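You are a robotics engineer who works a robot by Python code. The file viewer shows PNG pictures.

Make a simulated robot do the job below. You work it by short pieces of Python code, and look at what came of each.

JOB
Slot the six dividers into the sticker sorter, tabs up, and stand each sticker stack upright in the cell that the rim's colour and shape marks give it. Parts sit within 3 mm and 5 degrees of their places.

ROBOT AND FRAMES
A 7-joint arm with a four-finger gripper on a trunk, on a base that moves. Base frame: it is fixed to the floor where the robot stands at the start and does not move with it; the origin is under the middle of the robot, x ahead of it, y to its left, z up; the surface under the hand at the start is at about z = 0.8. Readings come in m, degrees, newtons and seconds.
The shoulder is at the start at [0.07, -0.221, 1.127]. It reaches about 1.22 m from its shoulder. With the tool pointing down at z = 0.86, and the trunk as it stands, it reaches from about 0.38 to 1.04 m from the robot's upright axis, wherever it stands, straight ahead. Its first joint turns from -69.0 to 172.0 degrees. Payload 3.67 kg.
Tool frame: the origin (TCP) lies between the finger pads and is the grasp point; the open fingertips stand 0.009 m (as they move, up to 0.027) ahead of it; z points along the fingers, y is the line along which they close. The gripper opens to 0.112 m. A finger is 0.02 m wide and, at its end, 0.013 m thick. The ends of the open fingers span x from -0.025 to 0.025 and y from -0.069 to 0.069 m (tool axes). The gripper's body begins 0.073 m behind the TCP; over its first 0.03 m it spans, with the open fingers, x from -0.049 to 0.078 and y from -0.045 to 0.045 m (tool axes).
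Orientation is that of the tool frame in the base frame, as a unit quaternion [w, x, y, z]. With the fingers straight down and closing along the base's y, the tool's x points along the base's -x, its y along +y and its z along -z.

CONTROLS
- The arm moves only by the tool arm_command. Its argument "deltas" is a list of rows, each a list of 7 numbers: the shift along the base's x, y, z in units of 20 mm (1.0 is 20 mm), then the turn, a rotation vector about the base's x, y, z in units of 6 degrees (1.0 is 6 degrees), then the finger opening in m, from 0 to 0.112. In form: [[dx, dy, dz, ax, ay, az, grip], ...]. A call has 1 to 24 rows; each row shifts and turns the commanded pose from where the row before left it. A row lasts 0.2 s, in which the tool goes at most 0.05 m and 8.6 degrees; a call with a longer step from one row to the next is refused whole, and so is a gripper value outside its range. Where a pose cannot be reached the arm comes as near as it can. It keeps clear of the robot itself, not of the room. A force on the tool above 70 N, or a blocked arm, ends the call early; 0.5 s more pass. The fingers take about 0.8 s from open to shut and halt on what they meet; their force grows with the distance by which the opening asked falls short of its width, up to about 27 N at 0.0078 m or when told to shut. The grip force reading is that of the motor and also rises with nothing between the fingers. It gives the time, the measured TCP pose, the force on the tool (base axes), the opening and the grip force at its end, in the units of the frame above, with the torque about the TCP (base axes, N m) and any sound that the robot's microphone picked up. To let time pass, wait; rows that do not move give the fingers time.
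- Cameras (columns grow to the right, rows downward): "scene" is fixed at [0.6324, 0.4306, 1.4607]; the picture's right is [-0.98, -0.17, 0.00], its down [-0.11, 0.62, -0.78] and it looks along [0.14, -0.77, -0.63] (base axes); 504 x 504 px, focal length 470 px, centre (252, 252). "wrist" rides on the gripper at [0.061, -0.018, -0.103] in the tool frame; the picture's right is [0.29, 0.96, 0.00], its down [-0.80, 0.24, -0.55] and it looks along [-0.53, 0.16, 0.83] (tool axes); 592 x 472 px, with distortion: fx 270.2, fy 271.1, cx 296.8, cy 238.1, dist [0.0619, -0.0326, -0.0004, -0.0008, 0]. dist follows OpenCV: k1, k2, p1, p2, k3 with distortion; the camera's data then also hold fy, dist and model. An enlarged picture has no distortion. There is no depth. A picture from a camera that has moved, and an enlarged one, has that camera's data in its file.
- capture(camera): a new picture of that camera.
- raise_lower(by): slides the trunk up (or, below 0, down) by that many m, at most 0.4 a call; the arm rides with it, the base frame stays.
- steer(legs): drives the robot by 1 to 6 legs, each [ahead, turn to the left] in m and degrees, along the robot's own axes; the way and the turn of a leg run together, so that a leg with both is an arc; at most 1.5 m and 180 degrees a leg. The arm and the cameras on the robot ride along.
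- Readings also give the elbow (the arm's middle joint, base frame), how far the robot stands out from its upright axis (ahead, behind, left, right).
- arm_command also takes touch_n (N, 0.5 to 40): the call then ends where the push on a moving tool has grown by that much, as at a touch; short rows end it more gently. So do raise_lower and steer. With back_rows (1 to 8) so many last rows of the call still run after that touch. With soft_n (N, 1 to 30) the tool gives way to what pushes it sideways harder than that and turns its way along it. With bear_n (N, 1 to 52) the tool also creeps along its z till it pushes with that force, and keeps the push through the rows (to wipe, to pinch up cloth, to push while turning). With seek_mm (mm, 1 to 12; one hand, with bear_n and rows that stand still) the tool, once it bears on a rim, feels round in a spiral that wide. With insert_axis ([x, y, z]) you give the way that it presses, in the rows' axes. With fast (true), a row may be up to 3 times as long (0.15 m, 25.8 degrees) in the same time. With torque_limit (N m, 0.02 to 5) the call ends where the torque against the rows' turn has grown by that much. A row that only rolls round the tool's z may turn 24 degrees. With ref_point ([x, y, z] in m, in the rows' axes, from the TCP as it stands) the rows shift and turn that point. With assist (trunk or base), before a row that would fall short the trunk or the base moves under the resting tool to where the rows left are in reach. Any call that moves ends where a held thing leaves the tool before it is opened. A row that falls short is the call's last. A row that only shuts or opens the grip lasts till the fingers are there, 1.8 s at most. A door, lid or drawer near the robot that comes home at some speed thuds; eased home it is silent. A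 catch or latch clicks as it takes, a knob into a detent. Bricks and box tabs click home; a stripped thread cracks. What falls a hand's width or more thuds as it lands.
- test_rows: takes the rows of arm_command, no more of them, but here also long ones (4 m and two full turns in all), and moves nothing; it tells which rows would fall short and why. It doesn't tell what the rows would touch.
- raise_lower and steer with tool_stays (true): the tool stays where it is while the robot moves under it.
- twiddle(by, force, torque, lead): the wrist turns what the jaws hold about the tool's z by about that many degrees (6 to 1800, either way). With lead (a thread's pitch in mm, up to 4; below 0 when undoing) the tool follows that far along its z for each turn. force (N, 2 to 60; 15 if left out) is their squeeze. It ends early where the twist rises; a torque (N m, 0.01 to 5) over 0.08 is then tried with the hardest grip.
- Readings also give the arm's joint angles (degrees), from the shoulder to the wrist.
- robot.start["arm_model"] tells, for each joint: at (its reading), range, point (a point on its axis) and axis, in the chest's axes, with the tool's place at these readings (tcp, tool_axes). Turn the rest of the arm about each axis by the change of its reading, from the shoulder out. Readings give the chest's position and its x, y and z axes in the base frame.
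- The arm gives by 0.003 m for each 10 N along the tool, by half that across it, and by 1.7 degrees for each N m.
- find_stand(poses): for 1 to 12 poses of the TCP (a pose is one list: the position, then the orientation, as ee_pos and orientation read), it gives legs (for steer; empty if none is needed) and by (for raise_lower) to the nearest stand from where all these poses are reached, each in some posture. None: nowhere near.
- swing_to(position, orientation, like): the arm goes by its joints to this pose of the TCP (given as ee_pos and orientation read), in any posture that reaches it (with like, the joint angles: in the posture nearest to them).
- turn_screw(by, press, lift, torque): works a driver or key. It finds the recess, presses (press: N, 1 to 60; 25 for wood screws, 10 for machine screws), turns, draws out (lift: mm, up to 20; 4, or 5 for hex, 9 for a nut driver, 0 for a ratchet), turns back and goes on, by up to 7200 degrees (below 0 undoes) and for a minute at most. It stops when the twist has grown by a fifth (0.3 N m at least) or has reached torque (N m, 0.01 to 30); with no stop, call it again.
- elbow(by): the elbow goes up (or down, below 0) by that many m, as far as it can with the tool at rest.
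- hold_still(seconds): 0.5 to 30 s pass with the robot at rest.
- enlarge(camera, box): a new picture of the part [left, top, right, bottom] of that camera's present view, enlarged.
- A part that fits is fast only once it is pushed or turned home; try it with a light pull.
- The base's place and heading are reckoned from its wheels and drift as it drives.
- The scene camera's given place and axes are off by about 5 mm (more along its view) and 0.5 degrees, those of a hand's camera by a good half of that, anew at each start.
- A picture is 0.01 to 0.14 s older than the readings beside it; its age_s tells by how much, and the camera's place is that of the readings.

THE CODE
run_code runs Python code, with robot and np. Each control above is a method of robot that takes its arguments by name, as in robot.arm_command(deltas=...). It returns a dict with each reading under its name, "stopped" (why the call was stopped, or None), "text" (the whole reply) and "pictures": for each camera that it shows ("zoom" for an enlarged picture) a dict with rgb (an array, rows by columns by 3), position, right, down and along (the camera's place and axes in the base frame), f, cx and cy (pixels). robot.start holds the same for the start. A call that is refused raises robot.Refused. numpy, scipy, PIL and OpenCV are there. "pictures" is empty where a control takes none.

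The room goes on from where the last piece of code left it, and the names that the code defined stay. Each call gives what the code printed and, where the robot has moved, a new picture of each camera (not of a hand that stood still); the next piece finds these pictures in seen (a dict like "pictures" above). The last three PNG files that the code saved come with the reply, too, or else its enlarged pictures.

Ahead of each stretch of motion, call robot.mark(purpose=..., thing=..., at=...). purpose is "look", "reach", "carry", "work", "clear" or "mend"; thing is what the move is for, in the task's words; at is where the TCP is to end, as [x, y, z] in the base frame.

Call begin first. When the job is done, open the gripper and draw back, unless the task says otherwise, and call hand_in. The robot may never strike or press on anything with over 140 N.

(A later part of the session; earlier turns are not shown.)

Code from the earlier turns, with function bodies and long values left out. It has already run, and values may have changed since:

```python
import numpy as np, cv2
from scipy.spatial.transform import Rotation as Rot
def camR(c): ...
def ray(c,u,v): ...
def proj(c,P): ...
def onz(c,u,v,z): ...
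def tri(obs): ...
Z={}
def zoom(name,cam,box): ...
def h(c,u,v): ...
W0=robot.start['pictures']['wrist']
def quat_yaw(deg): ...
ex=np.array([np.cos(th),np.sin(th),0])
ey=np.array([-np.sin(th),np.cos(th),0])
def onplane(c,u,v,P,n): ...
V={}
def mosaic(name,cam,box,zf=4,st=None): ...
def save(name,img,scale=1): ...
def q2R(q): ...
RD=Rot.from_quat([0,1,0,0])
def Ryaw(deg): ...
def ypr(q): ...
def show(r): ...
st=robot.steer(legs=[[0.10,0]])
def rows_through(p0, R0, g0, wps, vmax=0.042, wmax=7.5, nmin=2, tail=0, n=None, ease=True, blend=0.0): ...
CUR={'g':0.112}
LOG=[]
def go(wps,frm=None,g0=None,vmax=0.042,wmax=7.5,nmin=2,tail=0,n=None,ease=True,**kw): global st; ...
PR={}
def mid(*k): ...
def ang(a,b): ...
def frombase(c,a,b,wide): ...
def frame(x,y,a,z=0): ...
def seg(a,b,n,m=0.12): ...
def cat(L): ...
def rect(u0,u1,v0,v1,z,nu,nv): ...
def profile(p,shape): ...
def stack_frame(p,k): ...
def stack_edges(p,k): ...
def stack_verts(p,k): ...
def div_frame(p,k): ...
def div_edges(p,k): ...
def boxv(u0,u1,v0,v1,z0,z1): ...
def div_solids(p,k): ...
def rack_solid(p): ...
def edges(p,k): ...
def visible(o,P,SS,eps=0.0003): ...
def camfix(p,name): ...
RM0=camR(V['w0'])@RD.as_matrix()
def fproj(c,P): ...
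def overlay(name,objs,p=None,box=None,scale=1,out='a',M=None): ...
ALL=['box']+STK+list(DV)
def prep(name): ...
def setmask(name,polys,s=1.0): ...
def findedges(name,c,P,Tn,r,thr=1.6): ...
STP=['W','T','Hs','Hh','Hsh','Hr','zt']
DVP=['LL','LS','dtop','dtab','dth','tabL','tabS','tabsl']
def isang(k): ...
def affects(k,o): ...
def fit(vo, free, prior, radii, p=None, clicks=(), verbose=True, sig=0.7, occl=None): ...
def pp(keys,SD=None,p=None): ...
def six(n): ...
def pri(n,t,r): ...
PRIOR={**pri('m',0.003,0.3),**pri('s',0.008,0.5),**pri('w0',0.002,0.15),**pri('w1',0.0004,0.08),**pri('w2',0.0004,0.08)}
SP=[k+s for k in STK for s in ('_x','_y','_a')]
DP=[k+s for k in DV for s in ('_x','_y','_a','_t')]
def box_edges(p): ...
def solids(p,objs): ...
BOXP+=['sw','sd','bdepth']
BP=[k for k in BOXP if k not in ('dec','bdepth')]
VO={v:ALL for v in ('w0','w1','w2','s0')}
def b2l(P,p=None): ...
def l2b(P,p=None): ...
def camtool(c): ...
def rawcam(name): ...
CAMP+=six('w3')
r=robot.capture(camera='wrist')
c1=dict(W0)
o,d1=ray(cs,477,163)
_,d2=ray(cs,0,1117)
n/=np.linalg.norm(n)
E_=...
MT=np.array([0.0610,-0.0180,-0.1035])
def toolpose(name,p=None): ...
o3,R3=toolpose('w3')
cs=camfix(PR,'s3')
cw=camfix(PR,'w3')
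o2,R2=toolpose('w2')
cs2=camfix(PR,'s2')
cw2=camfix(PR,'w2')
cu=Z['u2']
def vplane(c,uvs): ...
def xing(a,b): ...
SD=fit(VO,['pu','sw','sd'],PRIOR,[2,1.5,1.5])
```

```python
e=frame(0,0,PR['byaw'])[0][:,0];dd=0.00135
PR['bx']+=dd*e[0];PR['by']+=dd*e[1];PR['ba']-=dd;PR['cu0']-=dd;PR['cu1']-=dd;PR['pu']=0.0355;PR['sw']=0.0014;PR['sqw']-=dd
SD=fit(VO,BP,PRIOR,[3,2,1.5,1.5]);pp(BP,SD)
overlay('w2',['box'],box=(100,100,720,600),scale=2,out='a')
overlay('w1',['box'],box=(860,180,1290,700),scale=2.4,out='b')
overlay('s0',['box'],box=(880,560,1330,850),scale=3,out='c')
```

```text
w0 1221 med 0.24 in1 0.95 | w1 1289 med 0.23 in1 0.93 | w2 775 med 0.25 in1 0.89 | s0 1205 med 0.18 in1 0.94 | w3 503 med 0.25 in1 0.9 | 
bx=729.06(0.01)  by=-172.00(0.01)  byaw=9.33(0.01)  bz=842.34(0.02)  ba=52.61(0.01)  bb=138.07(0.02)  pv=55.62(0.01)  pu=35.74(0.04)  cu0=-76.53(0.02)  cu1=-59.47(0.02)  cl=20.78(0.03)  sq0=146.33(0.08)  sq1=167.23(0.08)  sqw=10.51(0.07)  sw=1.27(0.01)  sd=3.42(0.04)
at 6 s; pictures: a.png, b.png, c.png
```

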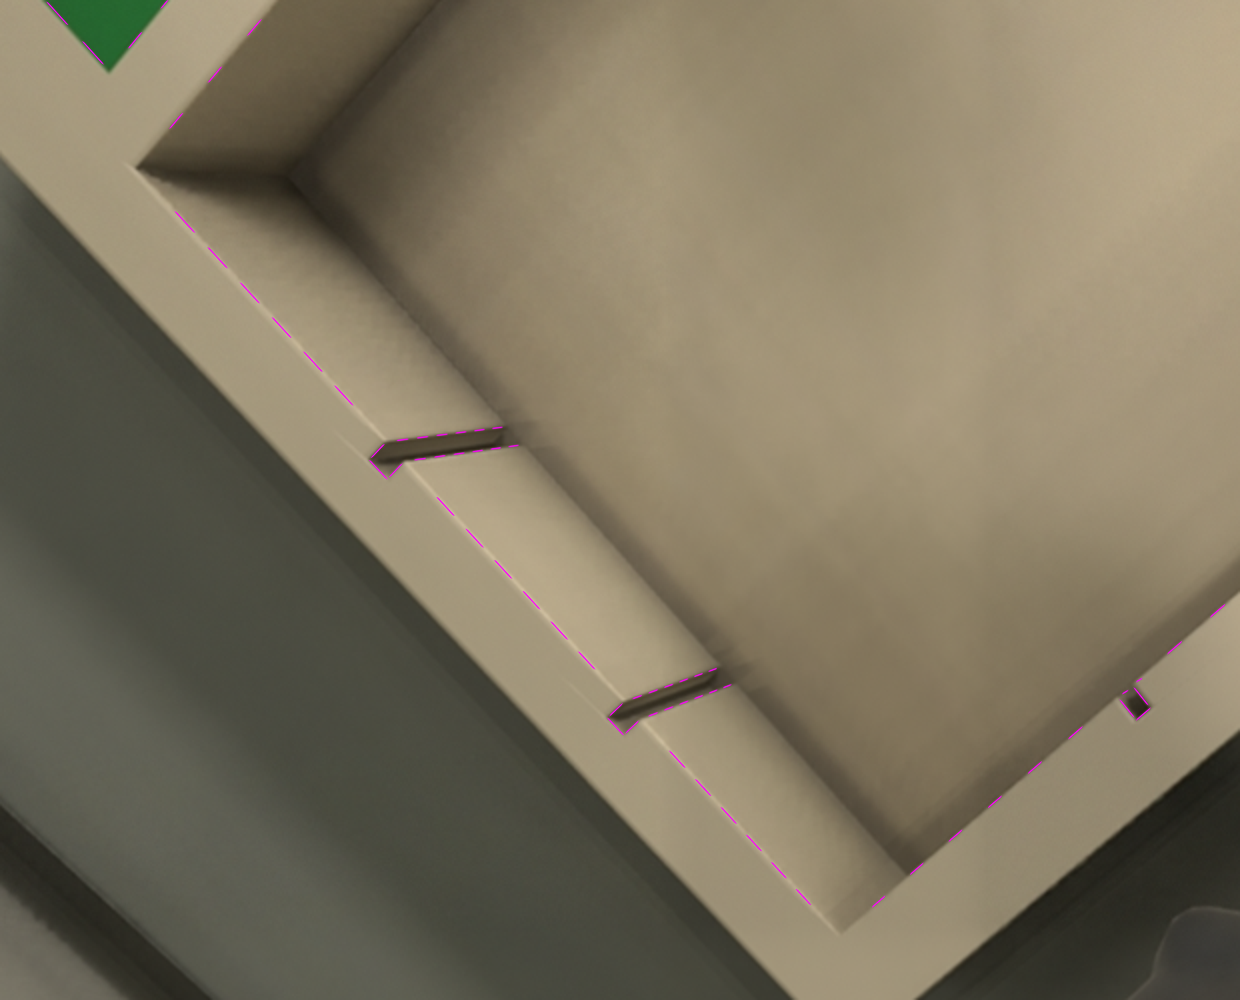

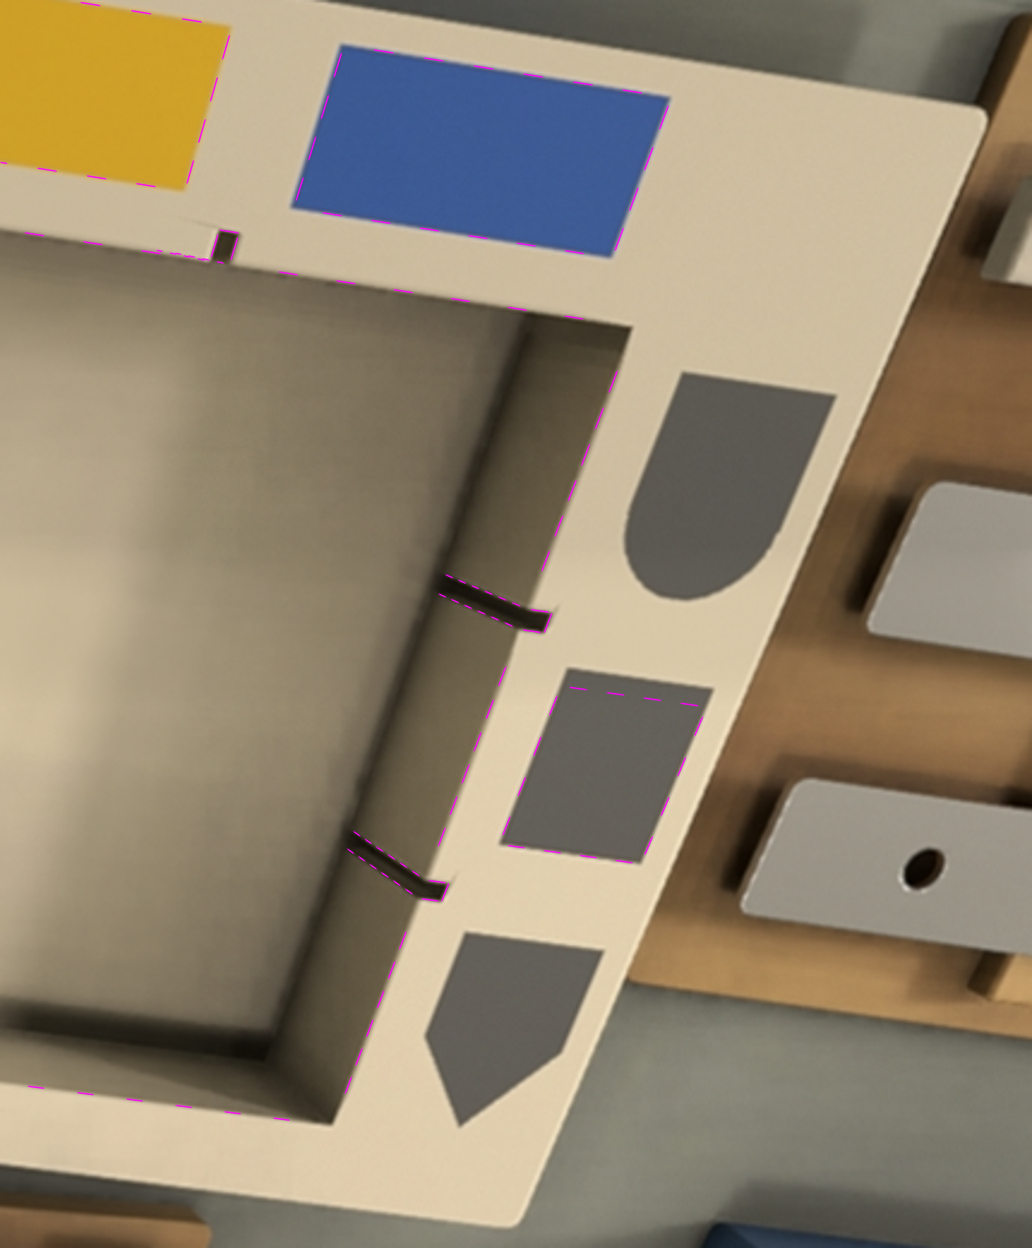

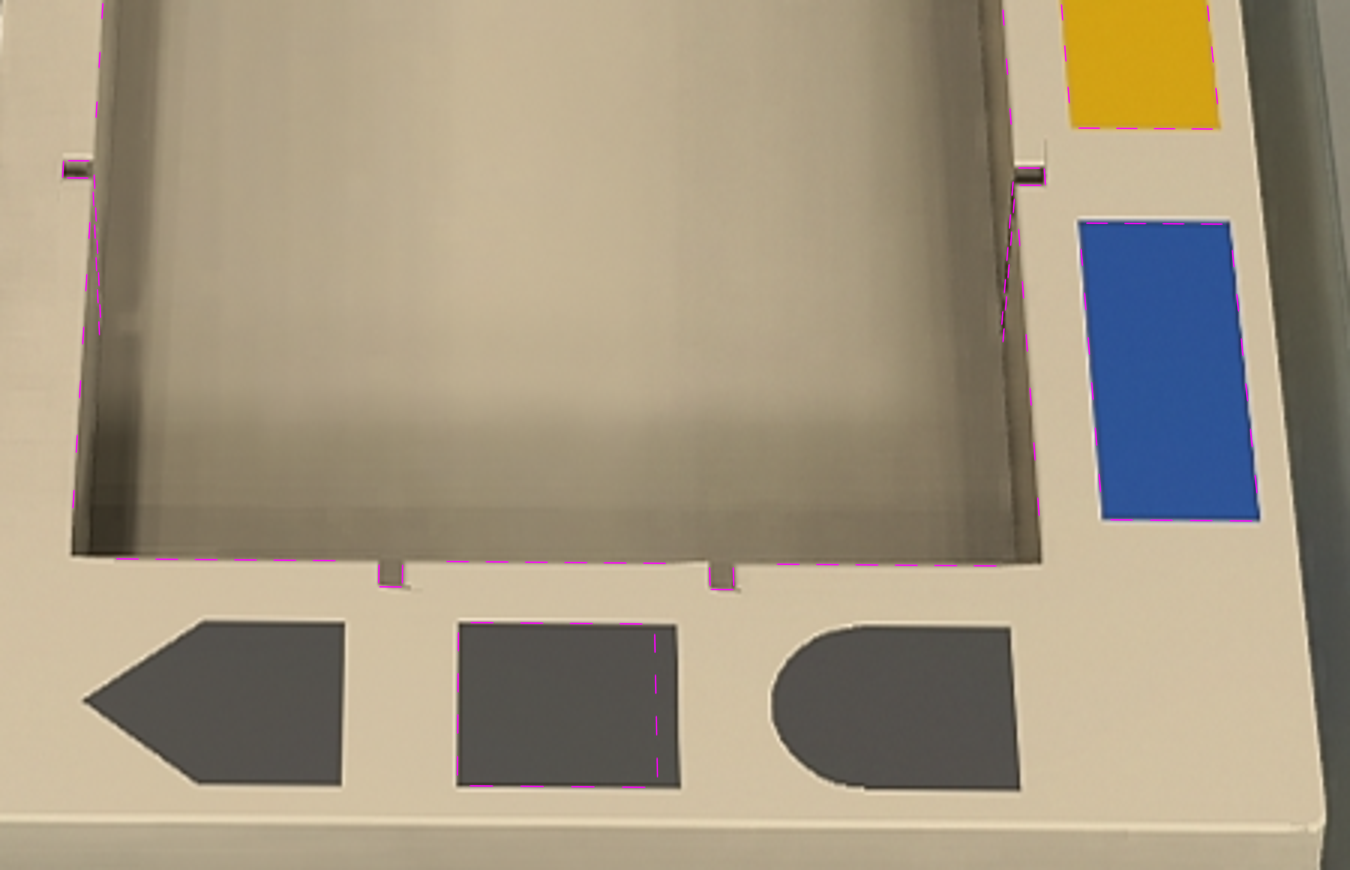

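```python
def _box_edges0(p):
    L=[]
    for i in range(5):
        vc=p['pv']*(i-2); L+=rect(p['cu0'],p['cu1'],vc-p['cl'],vc+p['cl'],p['dec'],4,6)
        v0,v1=vc-p['pv']/2+0.003,vc+p['pv']/2-0.003
        L+=[seg((s*p['ba'],v0,0),(s*p['ba'],v1,0),6) for s in (-1,1)]
    for j in range(3):
        uc=p['pu']*(j-1); L+=[seg((uc-0.014,s*p['bb'],0),(uc+0.014,s*p['bb'],0),6) for s in (-1,1)]
    L+=rect(-p['sqw2'],p['sqw'],p['sq0'],p['sq1'],p['dec'],4,4)
    P,Tn=cat(L);R,t=frame(p['bx'],p['by'],p['byaw'],p['bz']); return P@R.T+t,Tn@R.T
PR['sqw2']=0.0129;BOXP.append('sqw2');BP.append('sqw2')
PRIOR['m_ty']=(0.00095,0.0002)
for v in ('w1','w2','w3'): PRIOR.update(pri(v,0.0007,0.1))
SD=fit(VO,BP+['dec']+STP+SP+CAMP+DP+DVP,PRIOR,[2,2,1.5])
pp(BP+['dec']+STP,SD); pp(CAMP,SD);pp(DVP,SD);pp(DP,SD)
def toolpose(name,p=None):
    # true tool pose in the model's frame
    p=p or PR;c=V[name];Rt=camR(c).T@RM0
    dR=Rot.from_rotvec(np.radians([p.get(name+'_r'+a,0) for a in 'xyz'])).as_matrix()
    o=np.array(c['position'])+[p.get(name+'_t'+a,0) for a in 'xyz']
    Rt=dR@Rt
    return o-Rt@MT,Rt
def camgiven(c):
    Rt=camR(c).T@RM0; return np.array(c['position'])-Rt@MT,Rot.from_matrix(Rt)
o3,R3=toolpose('w3'); cs=camfix(PR,'s3');cw=camfix(PR,'w3')
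for nm,a,b in [('padtip+',(313,711),(921/.7,488/.7)),('knuckle+',(231,576),(1060/.7,645/.7)),('knuckle-',(388,573),(711/.7,549/.7)),('padtip-',(371,708),(827/.7,458/.7))]:
    P,e=tri([(cs,*a),(cw,*b)]); print('tri',nm,((P-o3)@R3*1000).round(1),np.round(e,4))
def rows_through(p0,R0,g0,wps,vmax=0.042,wmax=7.5,nmin=2,tail=0,n=None,ease=True,blend=0.0):
    P=[np.array(p0,float)]+[np.array(w[0],float) for w in wps]; Rs=[R0]+[w[1] for w in wps]; G=[g0]+[w[2] for w in wps]
    vs=[w[3] if len(w)>3 else vmax for w in wps]
    L=[max(np.linalg.norm(P[i+1]-P[i])/vs[i],np.degrees((Rs[i+1]*Rs[i].inv()).magnitude())/wmax,1e-3) for i in range(len(wps))]
    S=np.concatenate([[0],np.cumsum(L)])
    def at(s):
        i=int(np.clip(np.searchsorted(S,s-1e-9,side='right')-1,0,len(L)-1)); a=(s-S[i])/L[i]
        return P[i]+a*(P[i+1]-P[i]), Rot.from_rotvec(a*(Rs[i+1]*Rs[i].inv()).as_rotvec())*Rs[i], G[i+1]
    if n is None: n=max(nmin,int(np.ceil(S[-1]+(1.35 if ease else 0))))
    w=np.ones(n)
    if ease and n>=3:
        w[0]=0.5; w[-1]=0.35
        if n>=5: w[-2]=0.8
    ss=np.cumsum(w)/w.sum()*S[-1]
    rows=[];pp_,RR=P[0],R0
    for s in ss:
        p,R,g=at(min(s,S[-1]))
        rows.append([*((p-pp_)/0.02),*(np.degrees((R*RR.inv()).as_rotvec())/6),float(np.clip(g,0,0.112))]); pp_,RR=p,R
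    rows+=[[0,0,0,0,0,0,G[-1]]]*tail
    return [[float(x) for x in r] for r in rows]
def now():
    return camgiven(robot.capture(camera='wrist')['pictures']['wrist'])
off3=o3-camgiven(V['w3'])[0]; print('local offset',off3*1000,'cmd so far',CUR['p'],'cam-derived',camgiven(V['w3'])[0])
tgt=np.array([PR['L1_x'],PR['L1_y'],PR['dtop']+0.0115])-off3; Rg=Ryaw(PR['L1_a']-90); print(tgt)
robot.mark(purpose='reach',thing='first long divider',at=list(tgt))
go([(tgt+[0,0,0.045],Rg,0.011,0.025),(tgt,Rg,0.011,0.016)],frm=now(),tail=1)
p_,R_=now(); print('cam-derived err',(p_-tgt)*1000,np.degrees((R_*Rg.inv()).as_rotvec()))
```

```text
w0 1227 med 0.23 in1 0.95 | w1 1294 med 0.22 in1 0.93 | w2 778 med 0.25 in1 0.89 | s0 1211 med 0.18 in1 0.94 | w3 503 med 0.24 in1 0.9 | 
bx=728.62(0.73)  by=-172.85(0.53)  byaw=9.43(0.13)  bz=842.13(1.48)  ba=52.58(0.15)  bb=138.00(0.39)  pv=55.59(0.16)  pu=35.72(0.11)  cu0=-76.49(0.22)  cu1=-59.44(0.17)  cl=20.77(0.06)  sq0=146.25(0.43)  sq1=167.14(0.48)  sqw=10.51(0.08)  sw=1.28(0.02)  sd=3.42(0.04)  sqw2=12.85(0.08)  dec=0.25(0.06)  W=49.54(0.14)  T=17.81(0.05)  Hs=49.51(1.46)  Hh=59.50(1.45)  Hsh=29.75(1.47)  Hr=55.38(1.45)  zt=818.60(0.49)
m_tx=1.29(0.81)  m_ty=0.97(0.19)  m_tz=0.86(1.59)  m_rx=-0.09(0.05)  m_ry=0.25(0.05)  m_rz=-0.23(0.14)  s_tx=4.15(1.85)  s_ty=9.90(1.99)  s_tz=5.96(2.05)  s_rx=0.16(0.02)  s_ry=-0.03(0.02)  s_rz=0.01(0.13)  w0_tx=3.05(0.67)  w0_ty=0.02(0.69)  w0_tz=-0.35(0.31)  w0_rx=-0.02(0.05)  w0_ry=0.08(0.05)  w0_rz=0.03(0.05)  w1_tx=-0.81(0.52)  w1_ty=0.09(0.53)  w1_tz=0.94(0.31)  w1_rx=0.00(0.05)  w1_ry=-0.15(0.05)  w1_rz=-0.00(0.05)  w2_tx=0.37(0.39)  w2_ty=-0.23(0.41)  w2_tz=-0.81(0.31)  w2_rx=0.03(0.05)  w2_ry=0.04(0.05)  w2_rz=-0.02(0.05)  w3_tx=0.04(0.49)  w3_ty=0.07(0.56)  w3_tz=0.89(0.41)  w3_rx=0.02(0.05)  w3_ry=-0.04(0.05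)  w3_rz=0.04(0.05)
LL=281.77(0.81)  LS=111.13(0.32)  dtop=891.77(1.45)  dtab=10.96(0.06)  dth=2.03(0.02)  tabL=16.94(0.08)  tabS=10.92(0.06)  tabsl=2.98(0.10)
L1_x=1003.54(0.56)  L1_y=-158.91(0.70)  L1_a=11.94(0.13)  L1_t=-0.28(0.20)  L2_x=1054.01(0.64)  L2_y=-148.26(0.80)  L2_a=11.94(0.14)  L2_t=-0.23(0.24)  S1R_x=964.27(0.57)  S1R_y=-86.00(0.76)  S1R_a=11.97(0.14)  S1R_t=4.51(0.20)  S2R_x=1014.69(0.62)  S2R_y=-75.24(0.85)  S2R_a=11.97(0.14)  S2R_t=3.56(0.29)  S1L_x=997.17(0.57)  S1L_y=-241.43(0.63)  S1L_a=11.93(0.14)  S1L_t=4.41(0.31)  S2L_x=1047.68(0.64)  S2L_y=-230.70(0.72)  S2L_a=11.93(0.15)  S2L_t=4.42(0.34)
tri padtip+ [23.   8.6 23.8] [0.0001 0.0001]
tri knuckle+ [ 25.3  20.9 -25.6] [0.0003 0.0003]
tri knuckle- [ 25.1 -21.2 -25.5] [0.0005 0.0005]
tri padtip- [23.7 -8.2 22.6] [0.0001 0.0001]
local offset [0.1359 0.1221 0.8912] cmd so far [ 0.9902 -0.1622  0.985 ] cam-derived [ 0.9886 -0.1625  0.9856]
[ 1.0034 -0.159   0.9024]
t 7.2 pos [1.0068, -0.1596, 0.902] ypr [-78.14  -0.16  -0.02] F [0.4, -0.1, -0.9] T [0.04, 0.02, 0.03] gap 0.0103 gf 0.1 stop None
   j [125.1, -13.3, -10.8, 75.2, 20.7, -52.4, 69.6] base [0.0986, -0.0002, 0.0] chest [0.1016, -0.0006, 1.1277] []
   rows 7 err mm [ 3.4  -0.57 -0.38] deg [-0.16 -0.02 -0.09]
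cam-derived err [ 3.2583  1.1048 -0.1788] [-0.1256  0.0484 -0.0889]
at 7 s; pictures: scene, wrist
```

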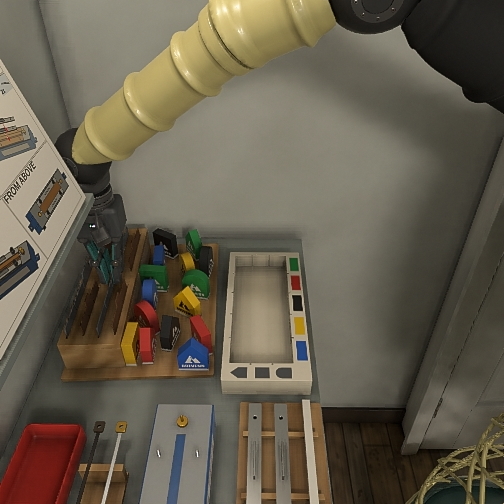

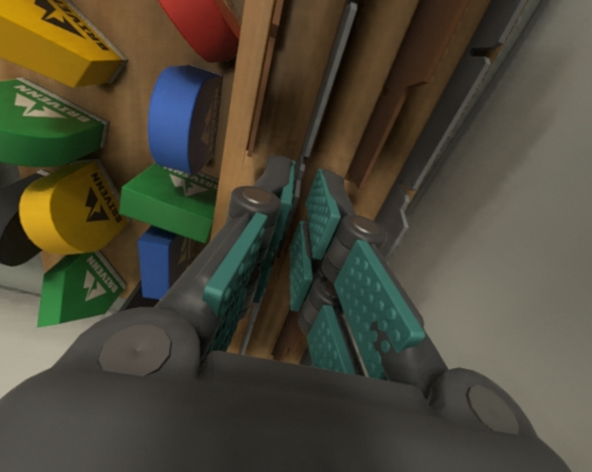

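```python
c=mosaic('w4','wrist',[100,0,500,360],4,st)
c=mosaic('s4','scene',[65,215,149,345],6,st); save('b',c['rgb'],1.5)
GM11=[[(262,156),(282,153),(298,162),(295,205),(268,285),(258,305),(238,325),(225,352),(130,360),(150,305),(228,205),(232,190),(250,182)],[(318,167),(345,176),(353,212),(385,226),(395,262),(445,365),(445,380),(305,375),(300,312),(287,310),(289,255),(299,220),(305,200)],[(0,400),(60,360),(100,312),(170,308),(200,350),(440,368),(592,400),(592,472),(0,472)]]
def rawmask(name,polys):
    c=V[name]; raw=dict(W0); raw.update({k:c[k] for k in ('position','right','down','along')})
    out=[]
    for q in polys:
        P=np.array([ray(raw,*uv)[0]+ray(raw,*uv)[1] for uv in q]); out.append(proj(c,P))
    setmask(name,out)
rawmask('w4',GM11)
PRIOR.update(pri('w4',0.0007,0.1))
SD=fit({'w4':ALL},six('w4'),pri('w4',0.003,0.3),[20,14,10,6,4,2]); pp(six('w4'),SD)
o4,R4=toolpose('w4'); print('L1 in tool frame',(np.array([PR['L1_x'],PR['L1_y'],PR['dtop']])-o4)@R4*1000, o4)
overlay('w4',ALL,scale=0.8)
```

```text
w4 234 med 0.37 in1 0.83 | 
w4_tx=-0.82(0.06)  w4_ty=0.65(0.06)  w4_tz=3.02(0.03)  w4_rx=-0.04(0.02)  w4_ry=0.06(0.03)  w4_rz=0.04(0.01)
L1 in tool frame [-1.0551 -2.4715 13.4669] [ 1.0058 -0.1573  0.9052]
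at 7 s; pictures: b.png, a.png
```

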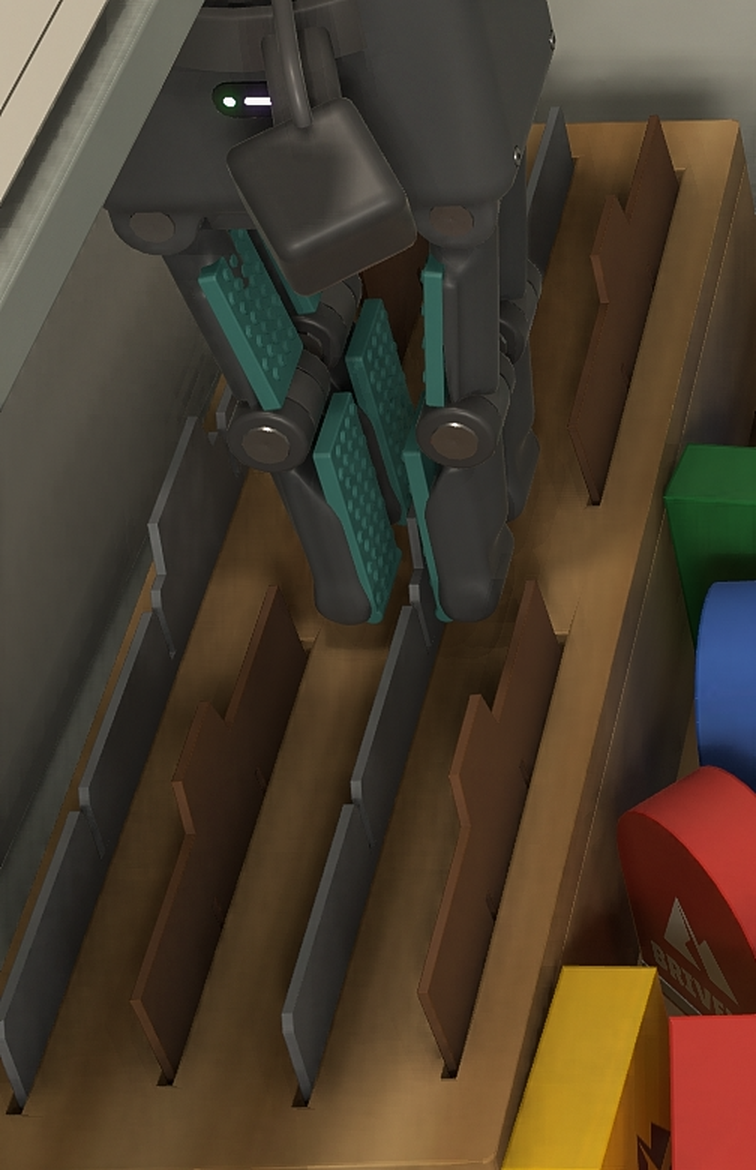

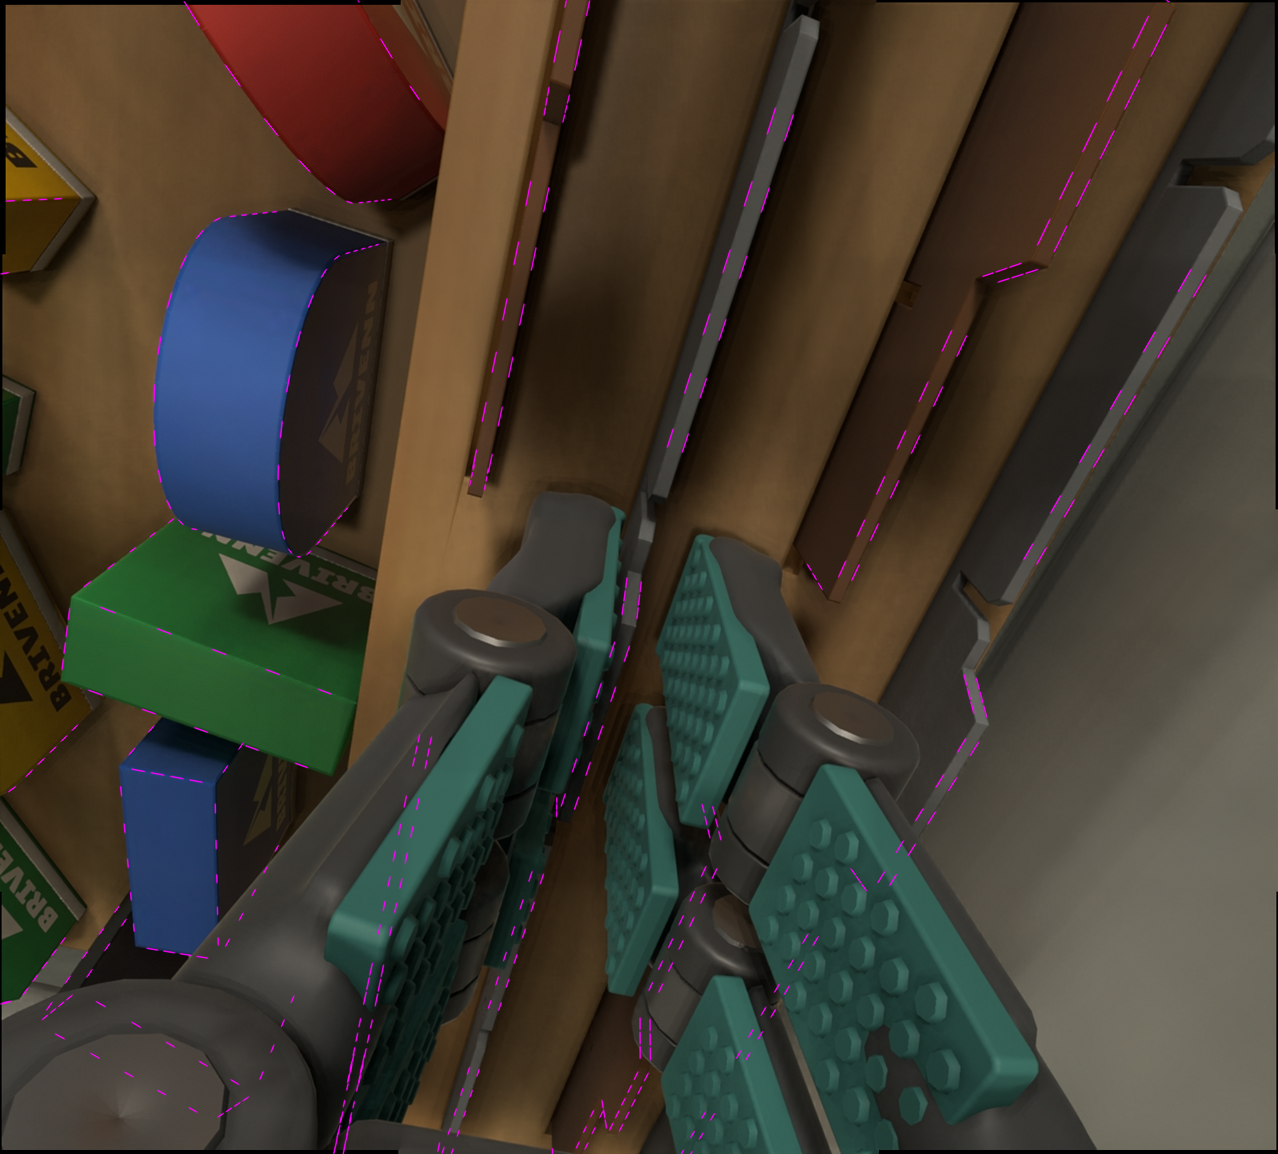

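```python
def rel(d,rv=(0,0,0),g=None,n=1,tail=0,extra=(),**kw):
    global st
    g=CUR['g'] if g is None else g
    rows=[[*(np.array(d,float)/0.02/n),*(np.array(rv,float)/6/n),g]]*n+[[0,0,0,0,0,0,g]]*tail+list(extra)
    rows=[[float(x) for x in r] for r in rows]
    st=robot.arm_command(deltas=rows,**kw); CUR['g']=rows[-1][6]; LOG.append({k:v for k,v in st.items() if k!='pictures'}); show(st); return st
pg4=camgiven(V['w4'])[0]
d=R4@np.array([-0.00105,-0.00247,0.0015]); print(d*1000)
rel(d,tail=1,extra=[[0,0,0,0,0,0,0.0]]*2)
p_,R_=now(); print('cam-derived move',(p_-pg4)*1000)
c=mosaic('w5','wrist',[100,0,500,360],4,st); rawmask('w5',GM11)
REST=[k for k in ALL if k!='L1']
SD=fit({'w5':REST},six('w5'),pri('w5',0.003,0.3),[20,14,10,6,4,2],occl={'w5':ALL}); pp(six('w5'),SD)
o5,R5=toolpose('w5'); print('true move',(o5-o4)*1000,np.degrees(Rot.from_matrix(R5@R4.T).as_rotvec()))
overlay('w5',ALL,scale=0.8)
```

```text
[-2.2035 -1.5409 -1.4912]
t 8.5 pos [1.0044, -0.16, 0.9007] ypr [-78.14  -0.18   0.14] F [-0.2, 0.1, -0.3] T [-0.03, -0.02, -0.03] gap 0.0019 gf 22.3 stop None
   j [125.3, -13.2, -10.7, 75.8, 20.7, -51.9, 69.5] base [0.0986, -0.0002, 0.0] chest [0.1016, -0.0006, 1.1277] []
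cam-derived move [-3.7483 -0.2543 -0.9806]
w5 158 med 0.54 in1 0.82 | 
w5_tx=1.39(0.08)  w5_ty=0.92(0.09)  w5_tz=-0.08(0.07)  w5_rx=-0.48(0.04)  w5_ry=0.39(0.04)  w5_rz=0.10(0.01)
true move [-2.0575 -0.7381 -3.8254] [-0.4257  0.2711  0.1203]
at 9 s; pictures: scene, wrist, a.png
```

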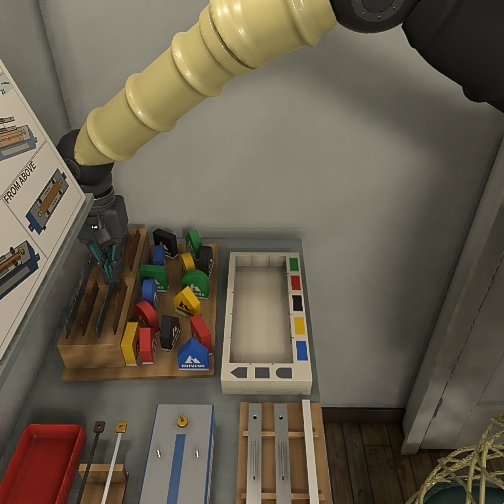

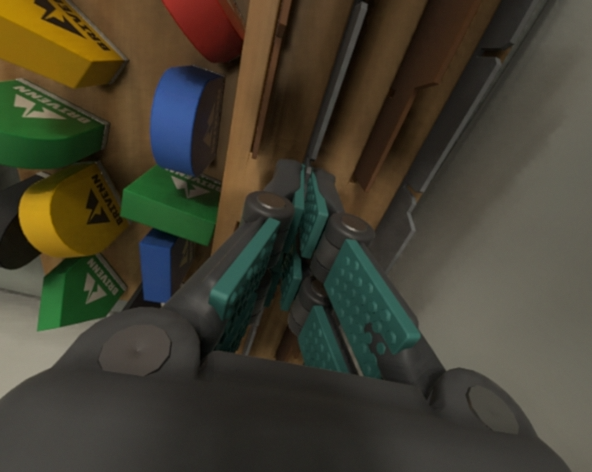

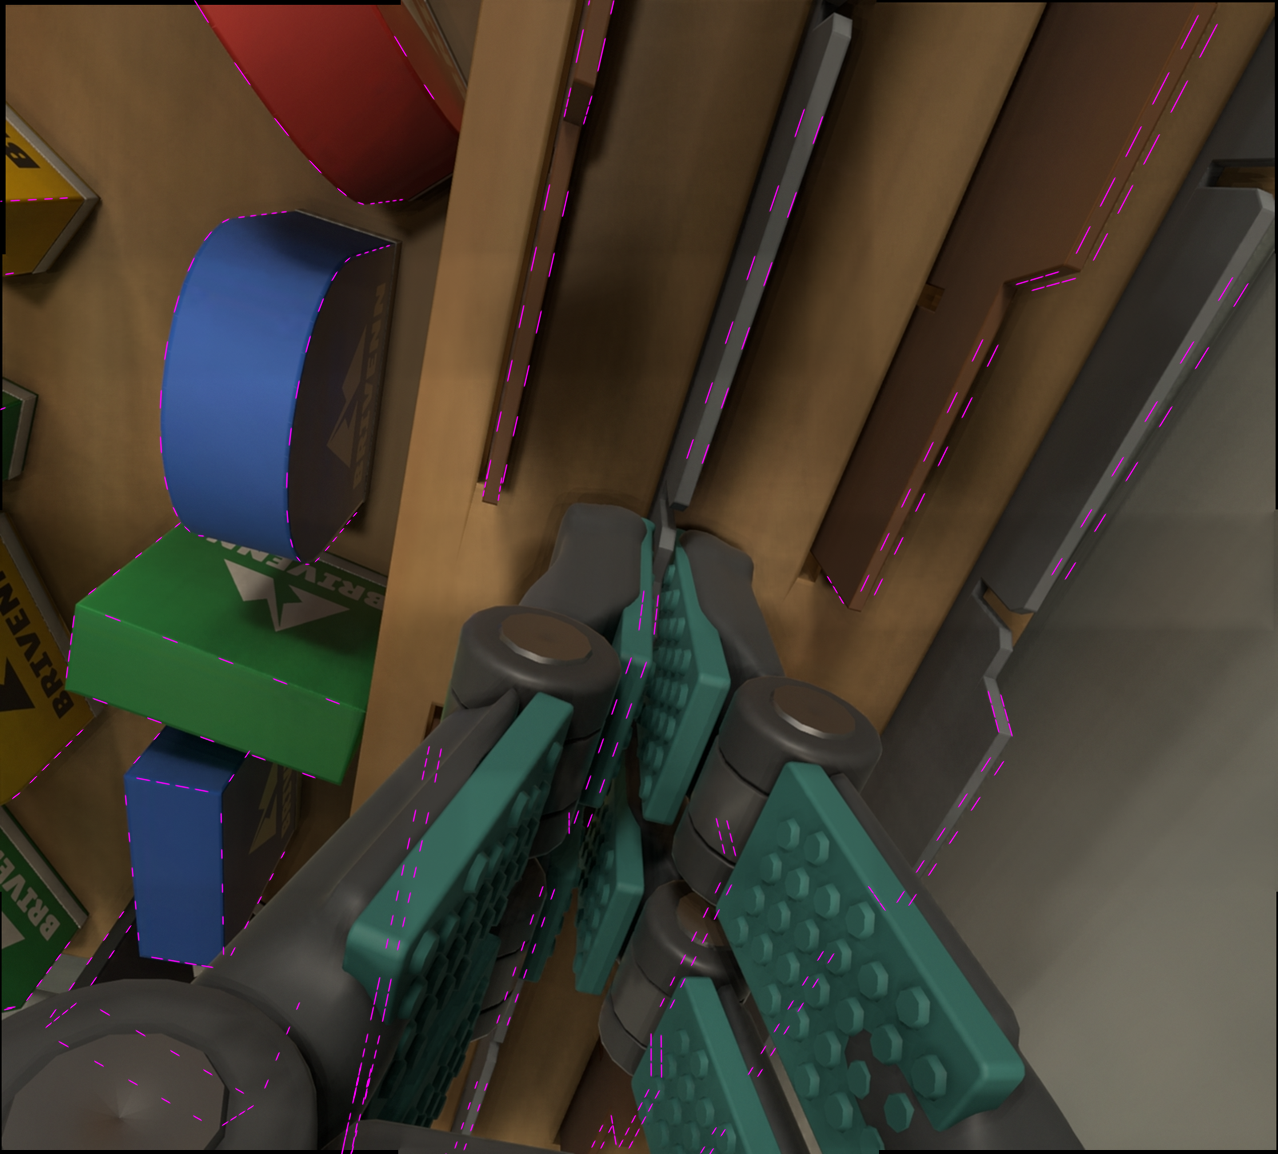

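```python
def settool(name,o,R,p=None):
    p=p or PR;c=V[name];Rt=camR(c).T@RM0
    rv=np.degrees(Rot.from_matrix(R@Rt.T).as_rotvec()); t=o+R@MT-np.array(c['position'])
    for i,a in enumerate('xyz'): p[name+'_t'+a]=t[i];p[name+'_r'+a]=rv[i]
settool('w5',o4+d,R4)
SD=fit({'w5':REST},six('w5'),pri('w5',0.003,0.3),[5,4,3,2,2],occl={'w5':ALL}); pp(six('w5'),SD)
o5,R5=toolpose('w5'); print('true move',(o5-o4)*1000,np.degrees(Rot.from_matrix(R5@R4.T).as_rotvec()))
VO['w4']=ALL;VO['w5']=REST
for v in ('w1','w2','w3','w4','w5'): PRIOR.update(pri(v,0.0008,0.1))
CAMP+=six('w4')+six('w5')
SD=fit(VO,BP+['dec']+STP+SP+CAMP+DP+DVP,PRIOR,[2,2,1.5],occl={'w5':ALL})
pp(BP+['dec']+STP,SD); pp(CAMP,SD);pp(DVP,SD);pp(DP,SD)
for v in ('w1','w2','w3','w4','w5'):
    o,R=toolpose(v); print(v,o,(o-V[v]['ee'])*1000,(o-camgiven(V[v])[0])*1000,(Rot.from_matrix(R)*RD.inv()).as_euler('ZYX',degrees=True),ypr(V[v]['q']))
c=mosaic('s5','scene',[65,215,149,345],6,st)
overlay('w5',ALL,scale=0.8);overlay('s5',ALL,scale=1.5,out='b')
```

```text
w5 178 med 0.73 in1 0.62 | 
w5_tx=0.75(0.09)  w5_ty=-0.23(0.08)  w5_tz=1.71(0.04)  w5_rx=-0.02(0.03)  w5_ry=0.08(0.04)  w5_rz=0.05(0.01)
true move [-2.2062 -1.0894 -2.3246] [ 0.0298 -0.034   0.0653]
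w0 1233 med 0.25 in1 0.95 | w1 1295 med 0.22 in1 0.93 | w2 777 med 0.26 in1 0.9 | s0 1213 med 0.18 in1 0.94 | w3 502 med 0.24 in1 0.91 | w4 228 med 0.23 in1 0.88 | w5 184 med 0.4 in1 0.73 | 
bx=726.99(0.63)  by=-172.27(0.55)  byaw=9.51(0.13)  bz=839.81(1.46)  ba=52.94(0.12)  bb=138.95(0.30)  pv=55.97(0.12)  pu=35.97(0.09)  cu0=-77.01(0.17)  cu1=-59.85(0.13)  cl=20.91(0.05)  sq0=147.26(0.33)  sq1=168.29(0.38)  sqw=10.59(0.08)  sw=1.28(0.02)  sd=3.44(0.04)  sqw2=12.93(0.08)  dec=0.27(0.06)  W=49.90(0.11)  T=17.94(0.04)  Hs=47.35(1.45)  Hh=57.42(1.44)  Hsh=27.45(1.45)  Hr=53.26(1.44)  zt=818.59(0.49)
m_tx=2.81(0.72)  m_ty=0.99(0.19)  m_tz=0.58(1.51)  m_rx=-0.09(0.04)  m_ry=0.27(0.04)  m_rz=-0.31(0.13)  s_tx=1.18(1.72)  s_ty=14.58(1.59)  s_tz=7.98(1.84)  s_rx=0.16(0.02)  s_ry=-0.02(0.02)  s_rz=0.09(0.13)  w0_tx=2.05(0.66)  w0_ty=0.00(0.73)  w0_tz=-0.31(0.31)  w0_rx=-0.01(0.04)  w0_ry=0.07(0.04)  w0_rz=0.02(0.04)  w1_tx=-1.13(0.57)  w1_ty=0.22(0.57)  w1_tz=0.97(0.32)  w1_rx=0.00(0.04)  w1_ry=-0.15(0.04)  w1_rz=-0.01(0.04)  w2_tx=0.32(0.39)  w2_ty=-0.38(0.39)  w2_tz=-1.26(0.28)  w2_rx=0.02(0.04)  w2_ry=0.04(0.04)  w2_rz=-0.03(0.04)  w3_tx=0.26(0.38)  w3_ty=-0.09(0.42)  w3_tz=-0.05(0.31)  w3_rx=0.01(0.04)  w3_ry=-0.03(0.04)  w3_rz=0.03(0.04)  w4_tx=-0.52(0.39)  w4_ty=0.51(0.43)  w4_tz=1.54(0.41)  w4_rx=-0.03(0.05)  w4_ry=0.07(0.05)  w4_rz=0.03(0.04)  w5_tx=0.74(0.39)  w5_ty=-0.43(0.42)  w5_tz=0.00(0.42)  w5_rx=0.04(0.05)  w5_ry=-0.07(0.05)  w5_rz=0.01(0.04)
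LL=283.70(0.63)  LS=111.89(0.25)  dtop=889.75(1.44)  dtab=11.02(0.05)  dth=2.01(0.01)  tabL=17.06(0.07)  tabS=11.01(0.05)  tabsl=2.98(0.08)
L1_x=1003.80(0.44)  L1_y=-157.88(0.66)  L1_a=12.01(0.13)  L1_t=-0.17(0.15)  L2_x=1054.59(0.49)  L2_y=-147.08(0.74)  L2_a=12.01(0.13)  L2_t=-0.25(0.20)  S1R_x=964.13(0.47)  S1R_y=-84.50(0.69)  S1R_a=12.02(0.13)  S1R_t=4.66(0.13)  S2R_x=1014.88(0.50)  S2R_y=-73.62(0.76)  S2R_a=12.05(0.13)  S2R_t=3.81(0.18)  S1L_x=997.48(0.47)  S1L_y=-240.96(0.60)  S1L_a=12.00(0.14)  S1L_t=4.46(0.30)  S2L_x=1048.31(0.50)  S2L_y=-230.08(0.68)  S2L_a=11.98(0.14)  S2L_t=4.70(0.28)
w1 [ 0.741  -0.2118  1.1208] [-0.2705 -0.0088  1.5236] [-0.8472  0.2152  1.1349] [-0.0986  0.0415 -0.0145] [-0.1146  0.1146 -0.0001]
w2 [ 0.8491 -0.1697  1.0496] [ 0.3161  1.0756 -1.0746] [ 0.2349 -0.371  -1.3118] [-42.0733   0.1047  -0.338 ] [-41.9433  -0.082   -0.2139]
w3 [ 0.9889 -0.1626  0.9856] [-1.2842  2.0361  0.0626] [ 0.3302 -0.046  -0.0484] [-77.963    0.1035   0.3819] [-77.9816   0.1273   0.3394]
w4 [ 1.006  -0.1575  0.9037] [-0.7541  2.1492  1.7242] [-0.6125  0.4778  1.5267] [-78.12    -0.1244  -0.1442] [-78.1432  -0.1613  -0.0167]
w5 [ 1.0038 -0.1585  0.9012] [-0.6104  1.4717  0.5179] [ 0.8796 -0.3454  0.0011] [-78.0748  -0.0903   0.0585] [-78.1435  -0.178    0.1445]
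at 9 s; pictures: a.png, b.png
```

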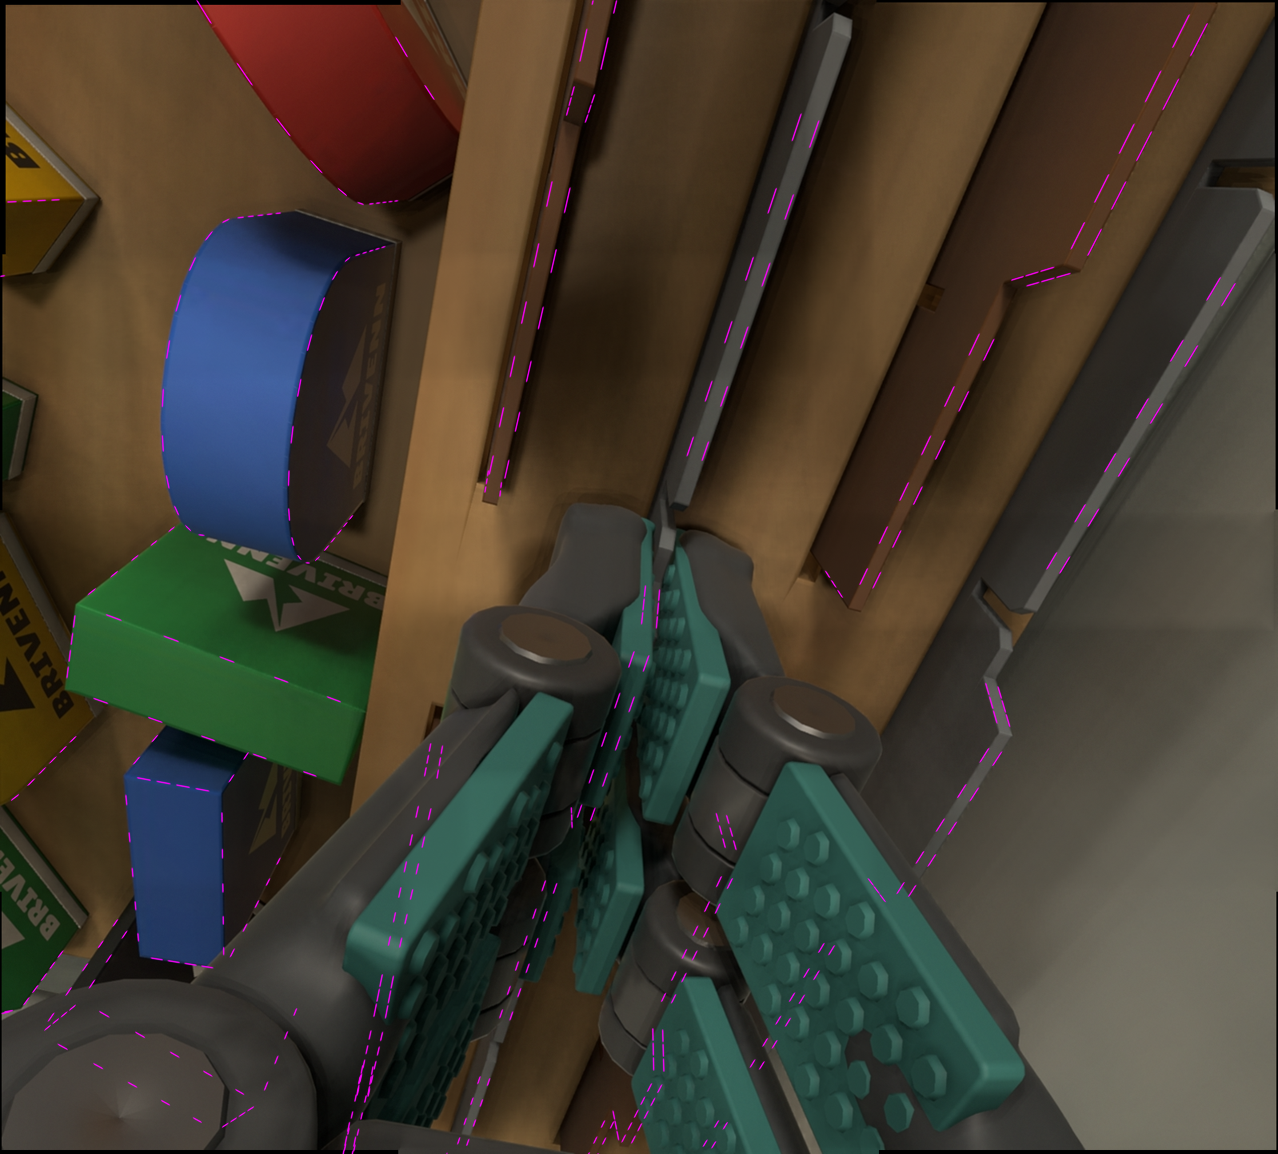

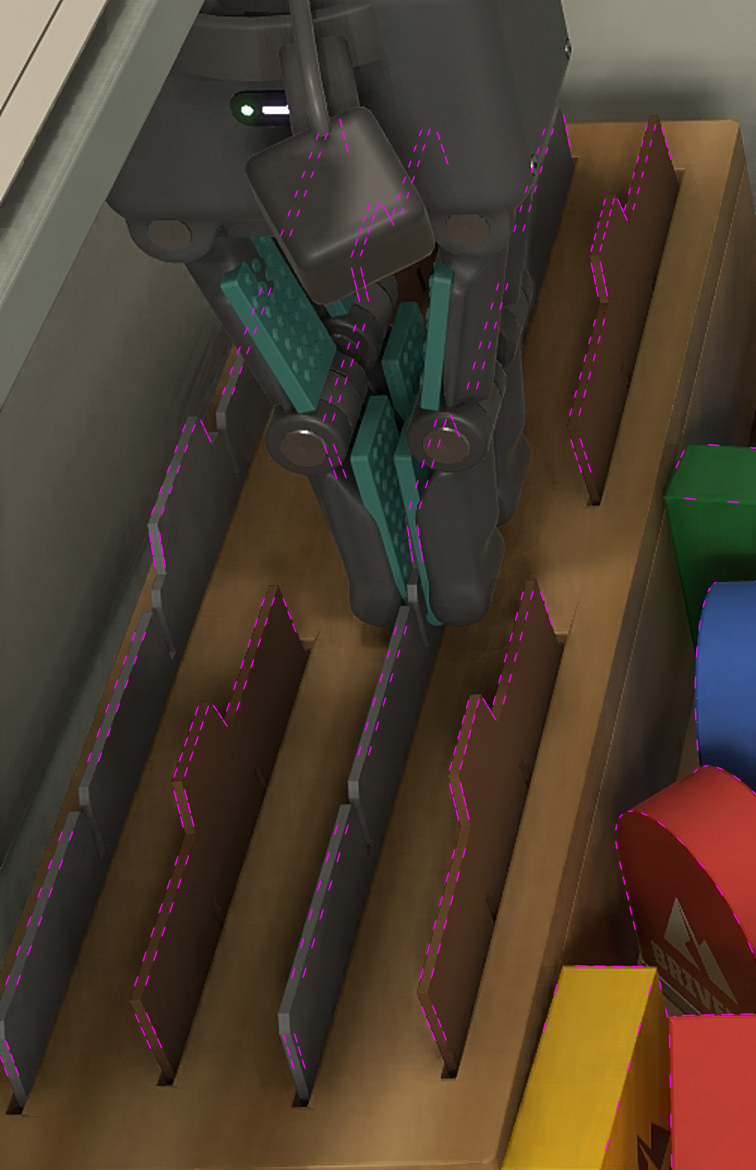

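```python
PRIOR['pv']=(0.056,0.00001)
SD=fit(VO,BP+['dec']+STP+SP+CAMP+DP+DVP,PRIOR,[1.5],occl={'w5':ALL})
pp(BP+['dec'],SD); pp(six('m'),SD)
o5,R5=toolpose('w5')
Rd,od=div_frame(dict(PR,L1_t=0),'L1'); inh=(od-o5)@R5; print('in hand',inh*1000)
Rg=Ryaw(PR['byaw']-90)
hov=l2b([-0.018,0,0.030+0.007])-Rg.apply([inh[0],0,inh[2]]); print(hov)
robot.mark(purpose='carry',thing='first long divider',at=list(hov-[0,0,0.036]))
R5r=Rot.from_matrix(R5)
go([(o5+[0,0,0.018],R5r,0.0,0.010),(o5+[-0.002,0,0.05],R5r,0.0,0.025),(o5+[-0.03,-0.002,0.06],R5r,0.0,0.035),([0.79,hov[1],0.95],Rg,0.0),(hov+[0.012,0,0.03],Rg,0.0,0.035),(hov,Rg,0.0,0.018)],frm=(o5,R5r),tail=1)
```

```text
w0 1233 med 0.25 in1 0.95 | w1 1296 med 0.22 in1 0.93 | w2 780 med 0.27 in1 0.89 | s0 1213 med 0.18 in1 0.94 | w3 503 med 0.23 in1 0.9 | w4 226 med 0.24 in1 0.9 | w5 184 med 0.42 in1 0.79 | 
bx=726.86(0.43)  by=-172.21(0.54)  byaw=9.52(0.13)  bz=839.50(1.44)  ba=52.97(0.02)  bb=139.01(0.05)  pv=56.00(0.01)  pu=35.99(0.04)  cu0=-77.05(0.03)  cu1=-59.88(0.03)  cl=20.92(0.03)  sq0=147.33(0.09)  sq1=168.37(0.10)  sqw=10.59(0.07)  sw=1.28(0.01)  sd=3.44(0.04)  sqw2=12.94(0.07)  dec=0.27(0.06)
m_tx=2.93(0.59)  m_ty=0.99(0.19)  m_tz=0.75(1.45)  m_rx=-0.09(0.04)  m_ry=0.27(0.04)  m_rz=-0.32(0.13)
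in hand [ 0.7424  0.1376 11.6513]
[ 0.7092 -0.1759  0.8881]
t 11.7 pos [0.7074, -0.1778, 0.887] ypr [-80.51  -0.12  -0.5 ] F [-0.5, -0.6, -0.4] T [0.02, -0.02, -0.02] gap 0.0019 gf 22.3 stop None
   j [146.4, -10.8, -0.8, 123.3, 22.7, -24.8, 64.9] base [0.0986, -0.0002, 0.0] chest [0.1014, -0.0006, 1.127] []
   rows 15 err mm [-1.83 -1.88 -1.15] deg [-0.2   0.47 -0.02]
at 12 s; pictures: scene, wrist
```

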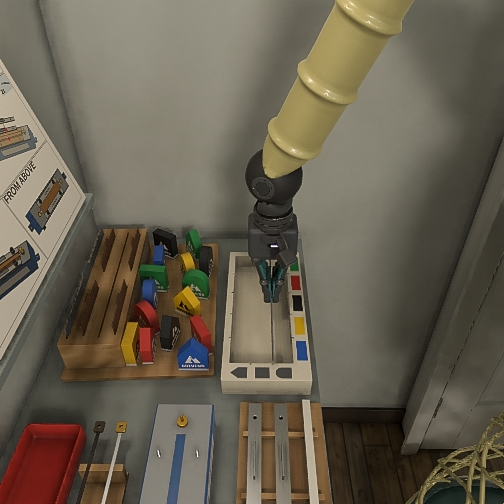

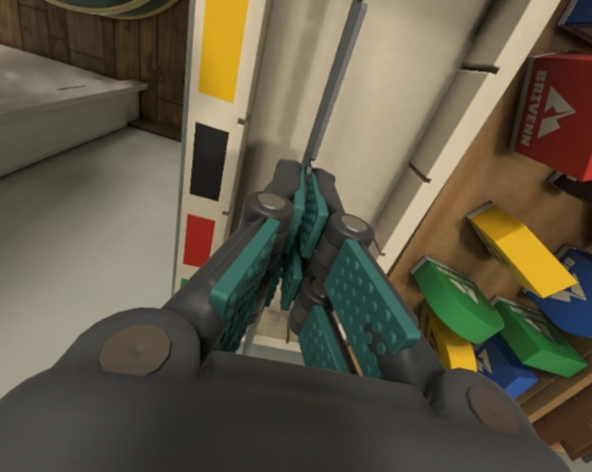

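```python
c=mosaic('w6','wrist',[170,0,592,375],4,st)
c=mosaic('s6','scene',[225,235,309,400],6,st); save('b',c['rgb'],1.4)
z=robot.enlarge(camera='wrist',box=[215,290,314,369])['pictures']['zoom']; save('c',z['rgb'],2)
save('a',V['w6']['rgb'],0.7)
```

```text
at 12 s; pictures: b.png, c.png, a.png
```

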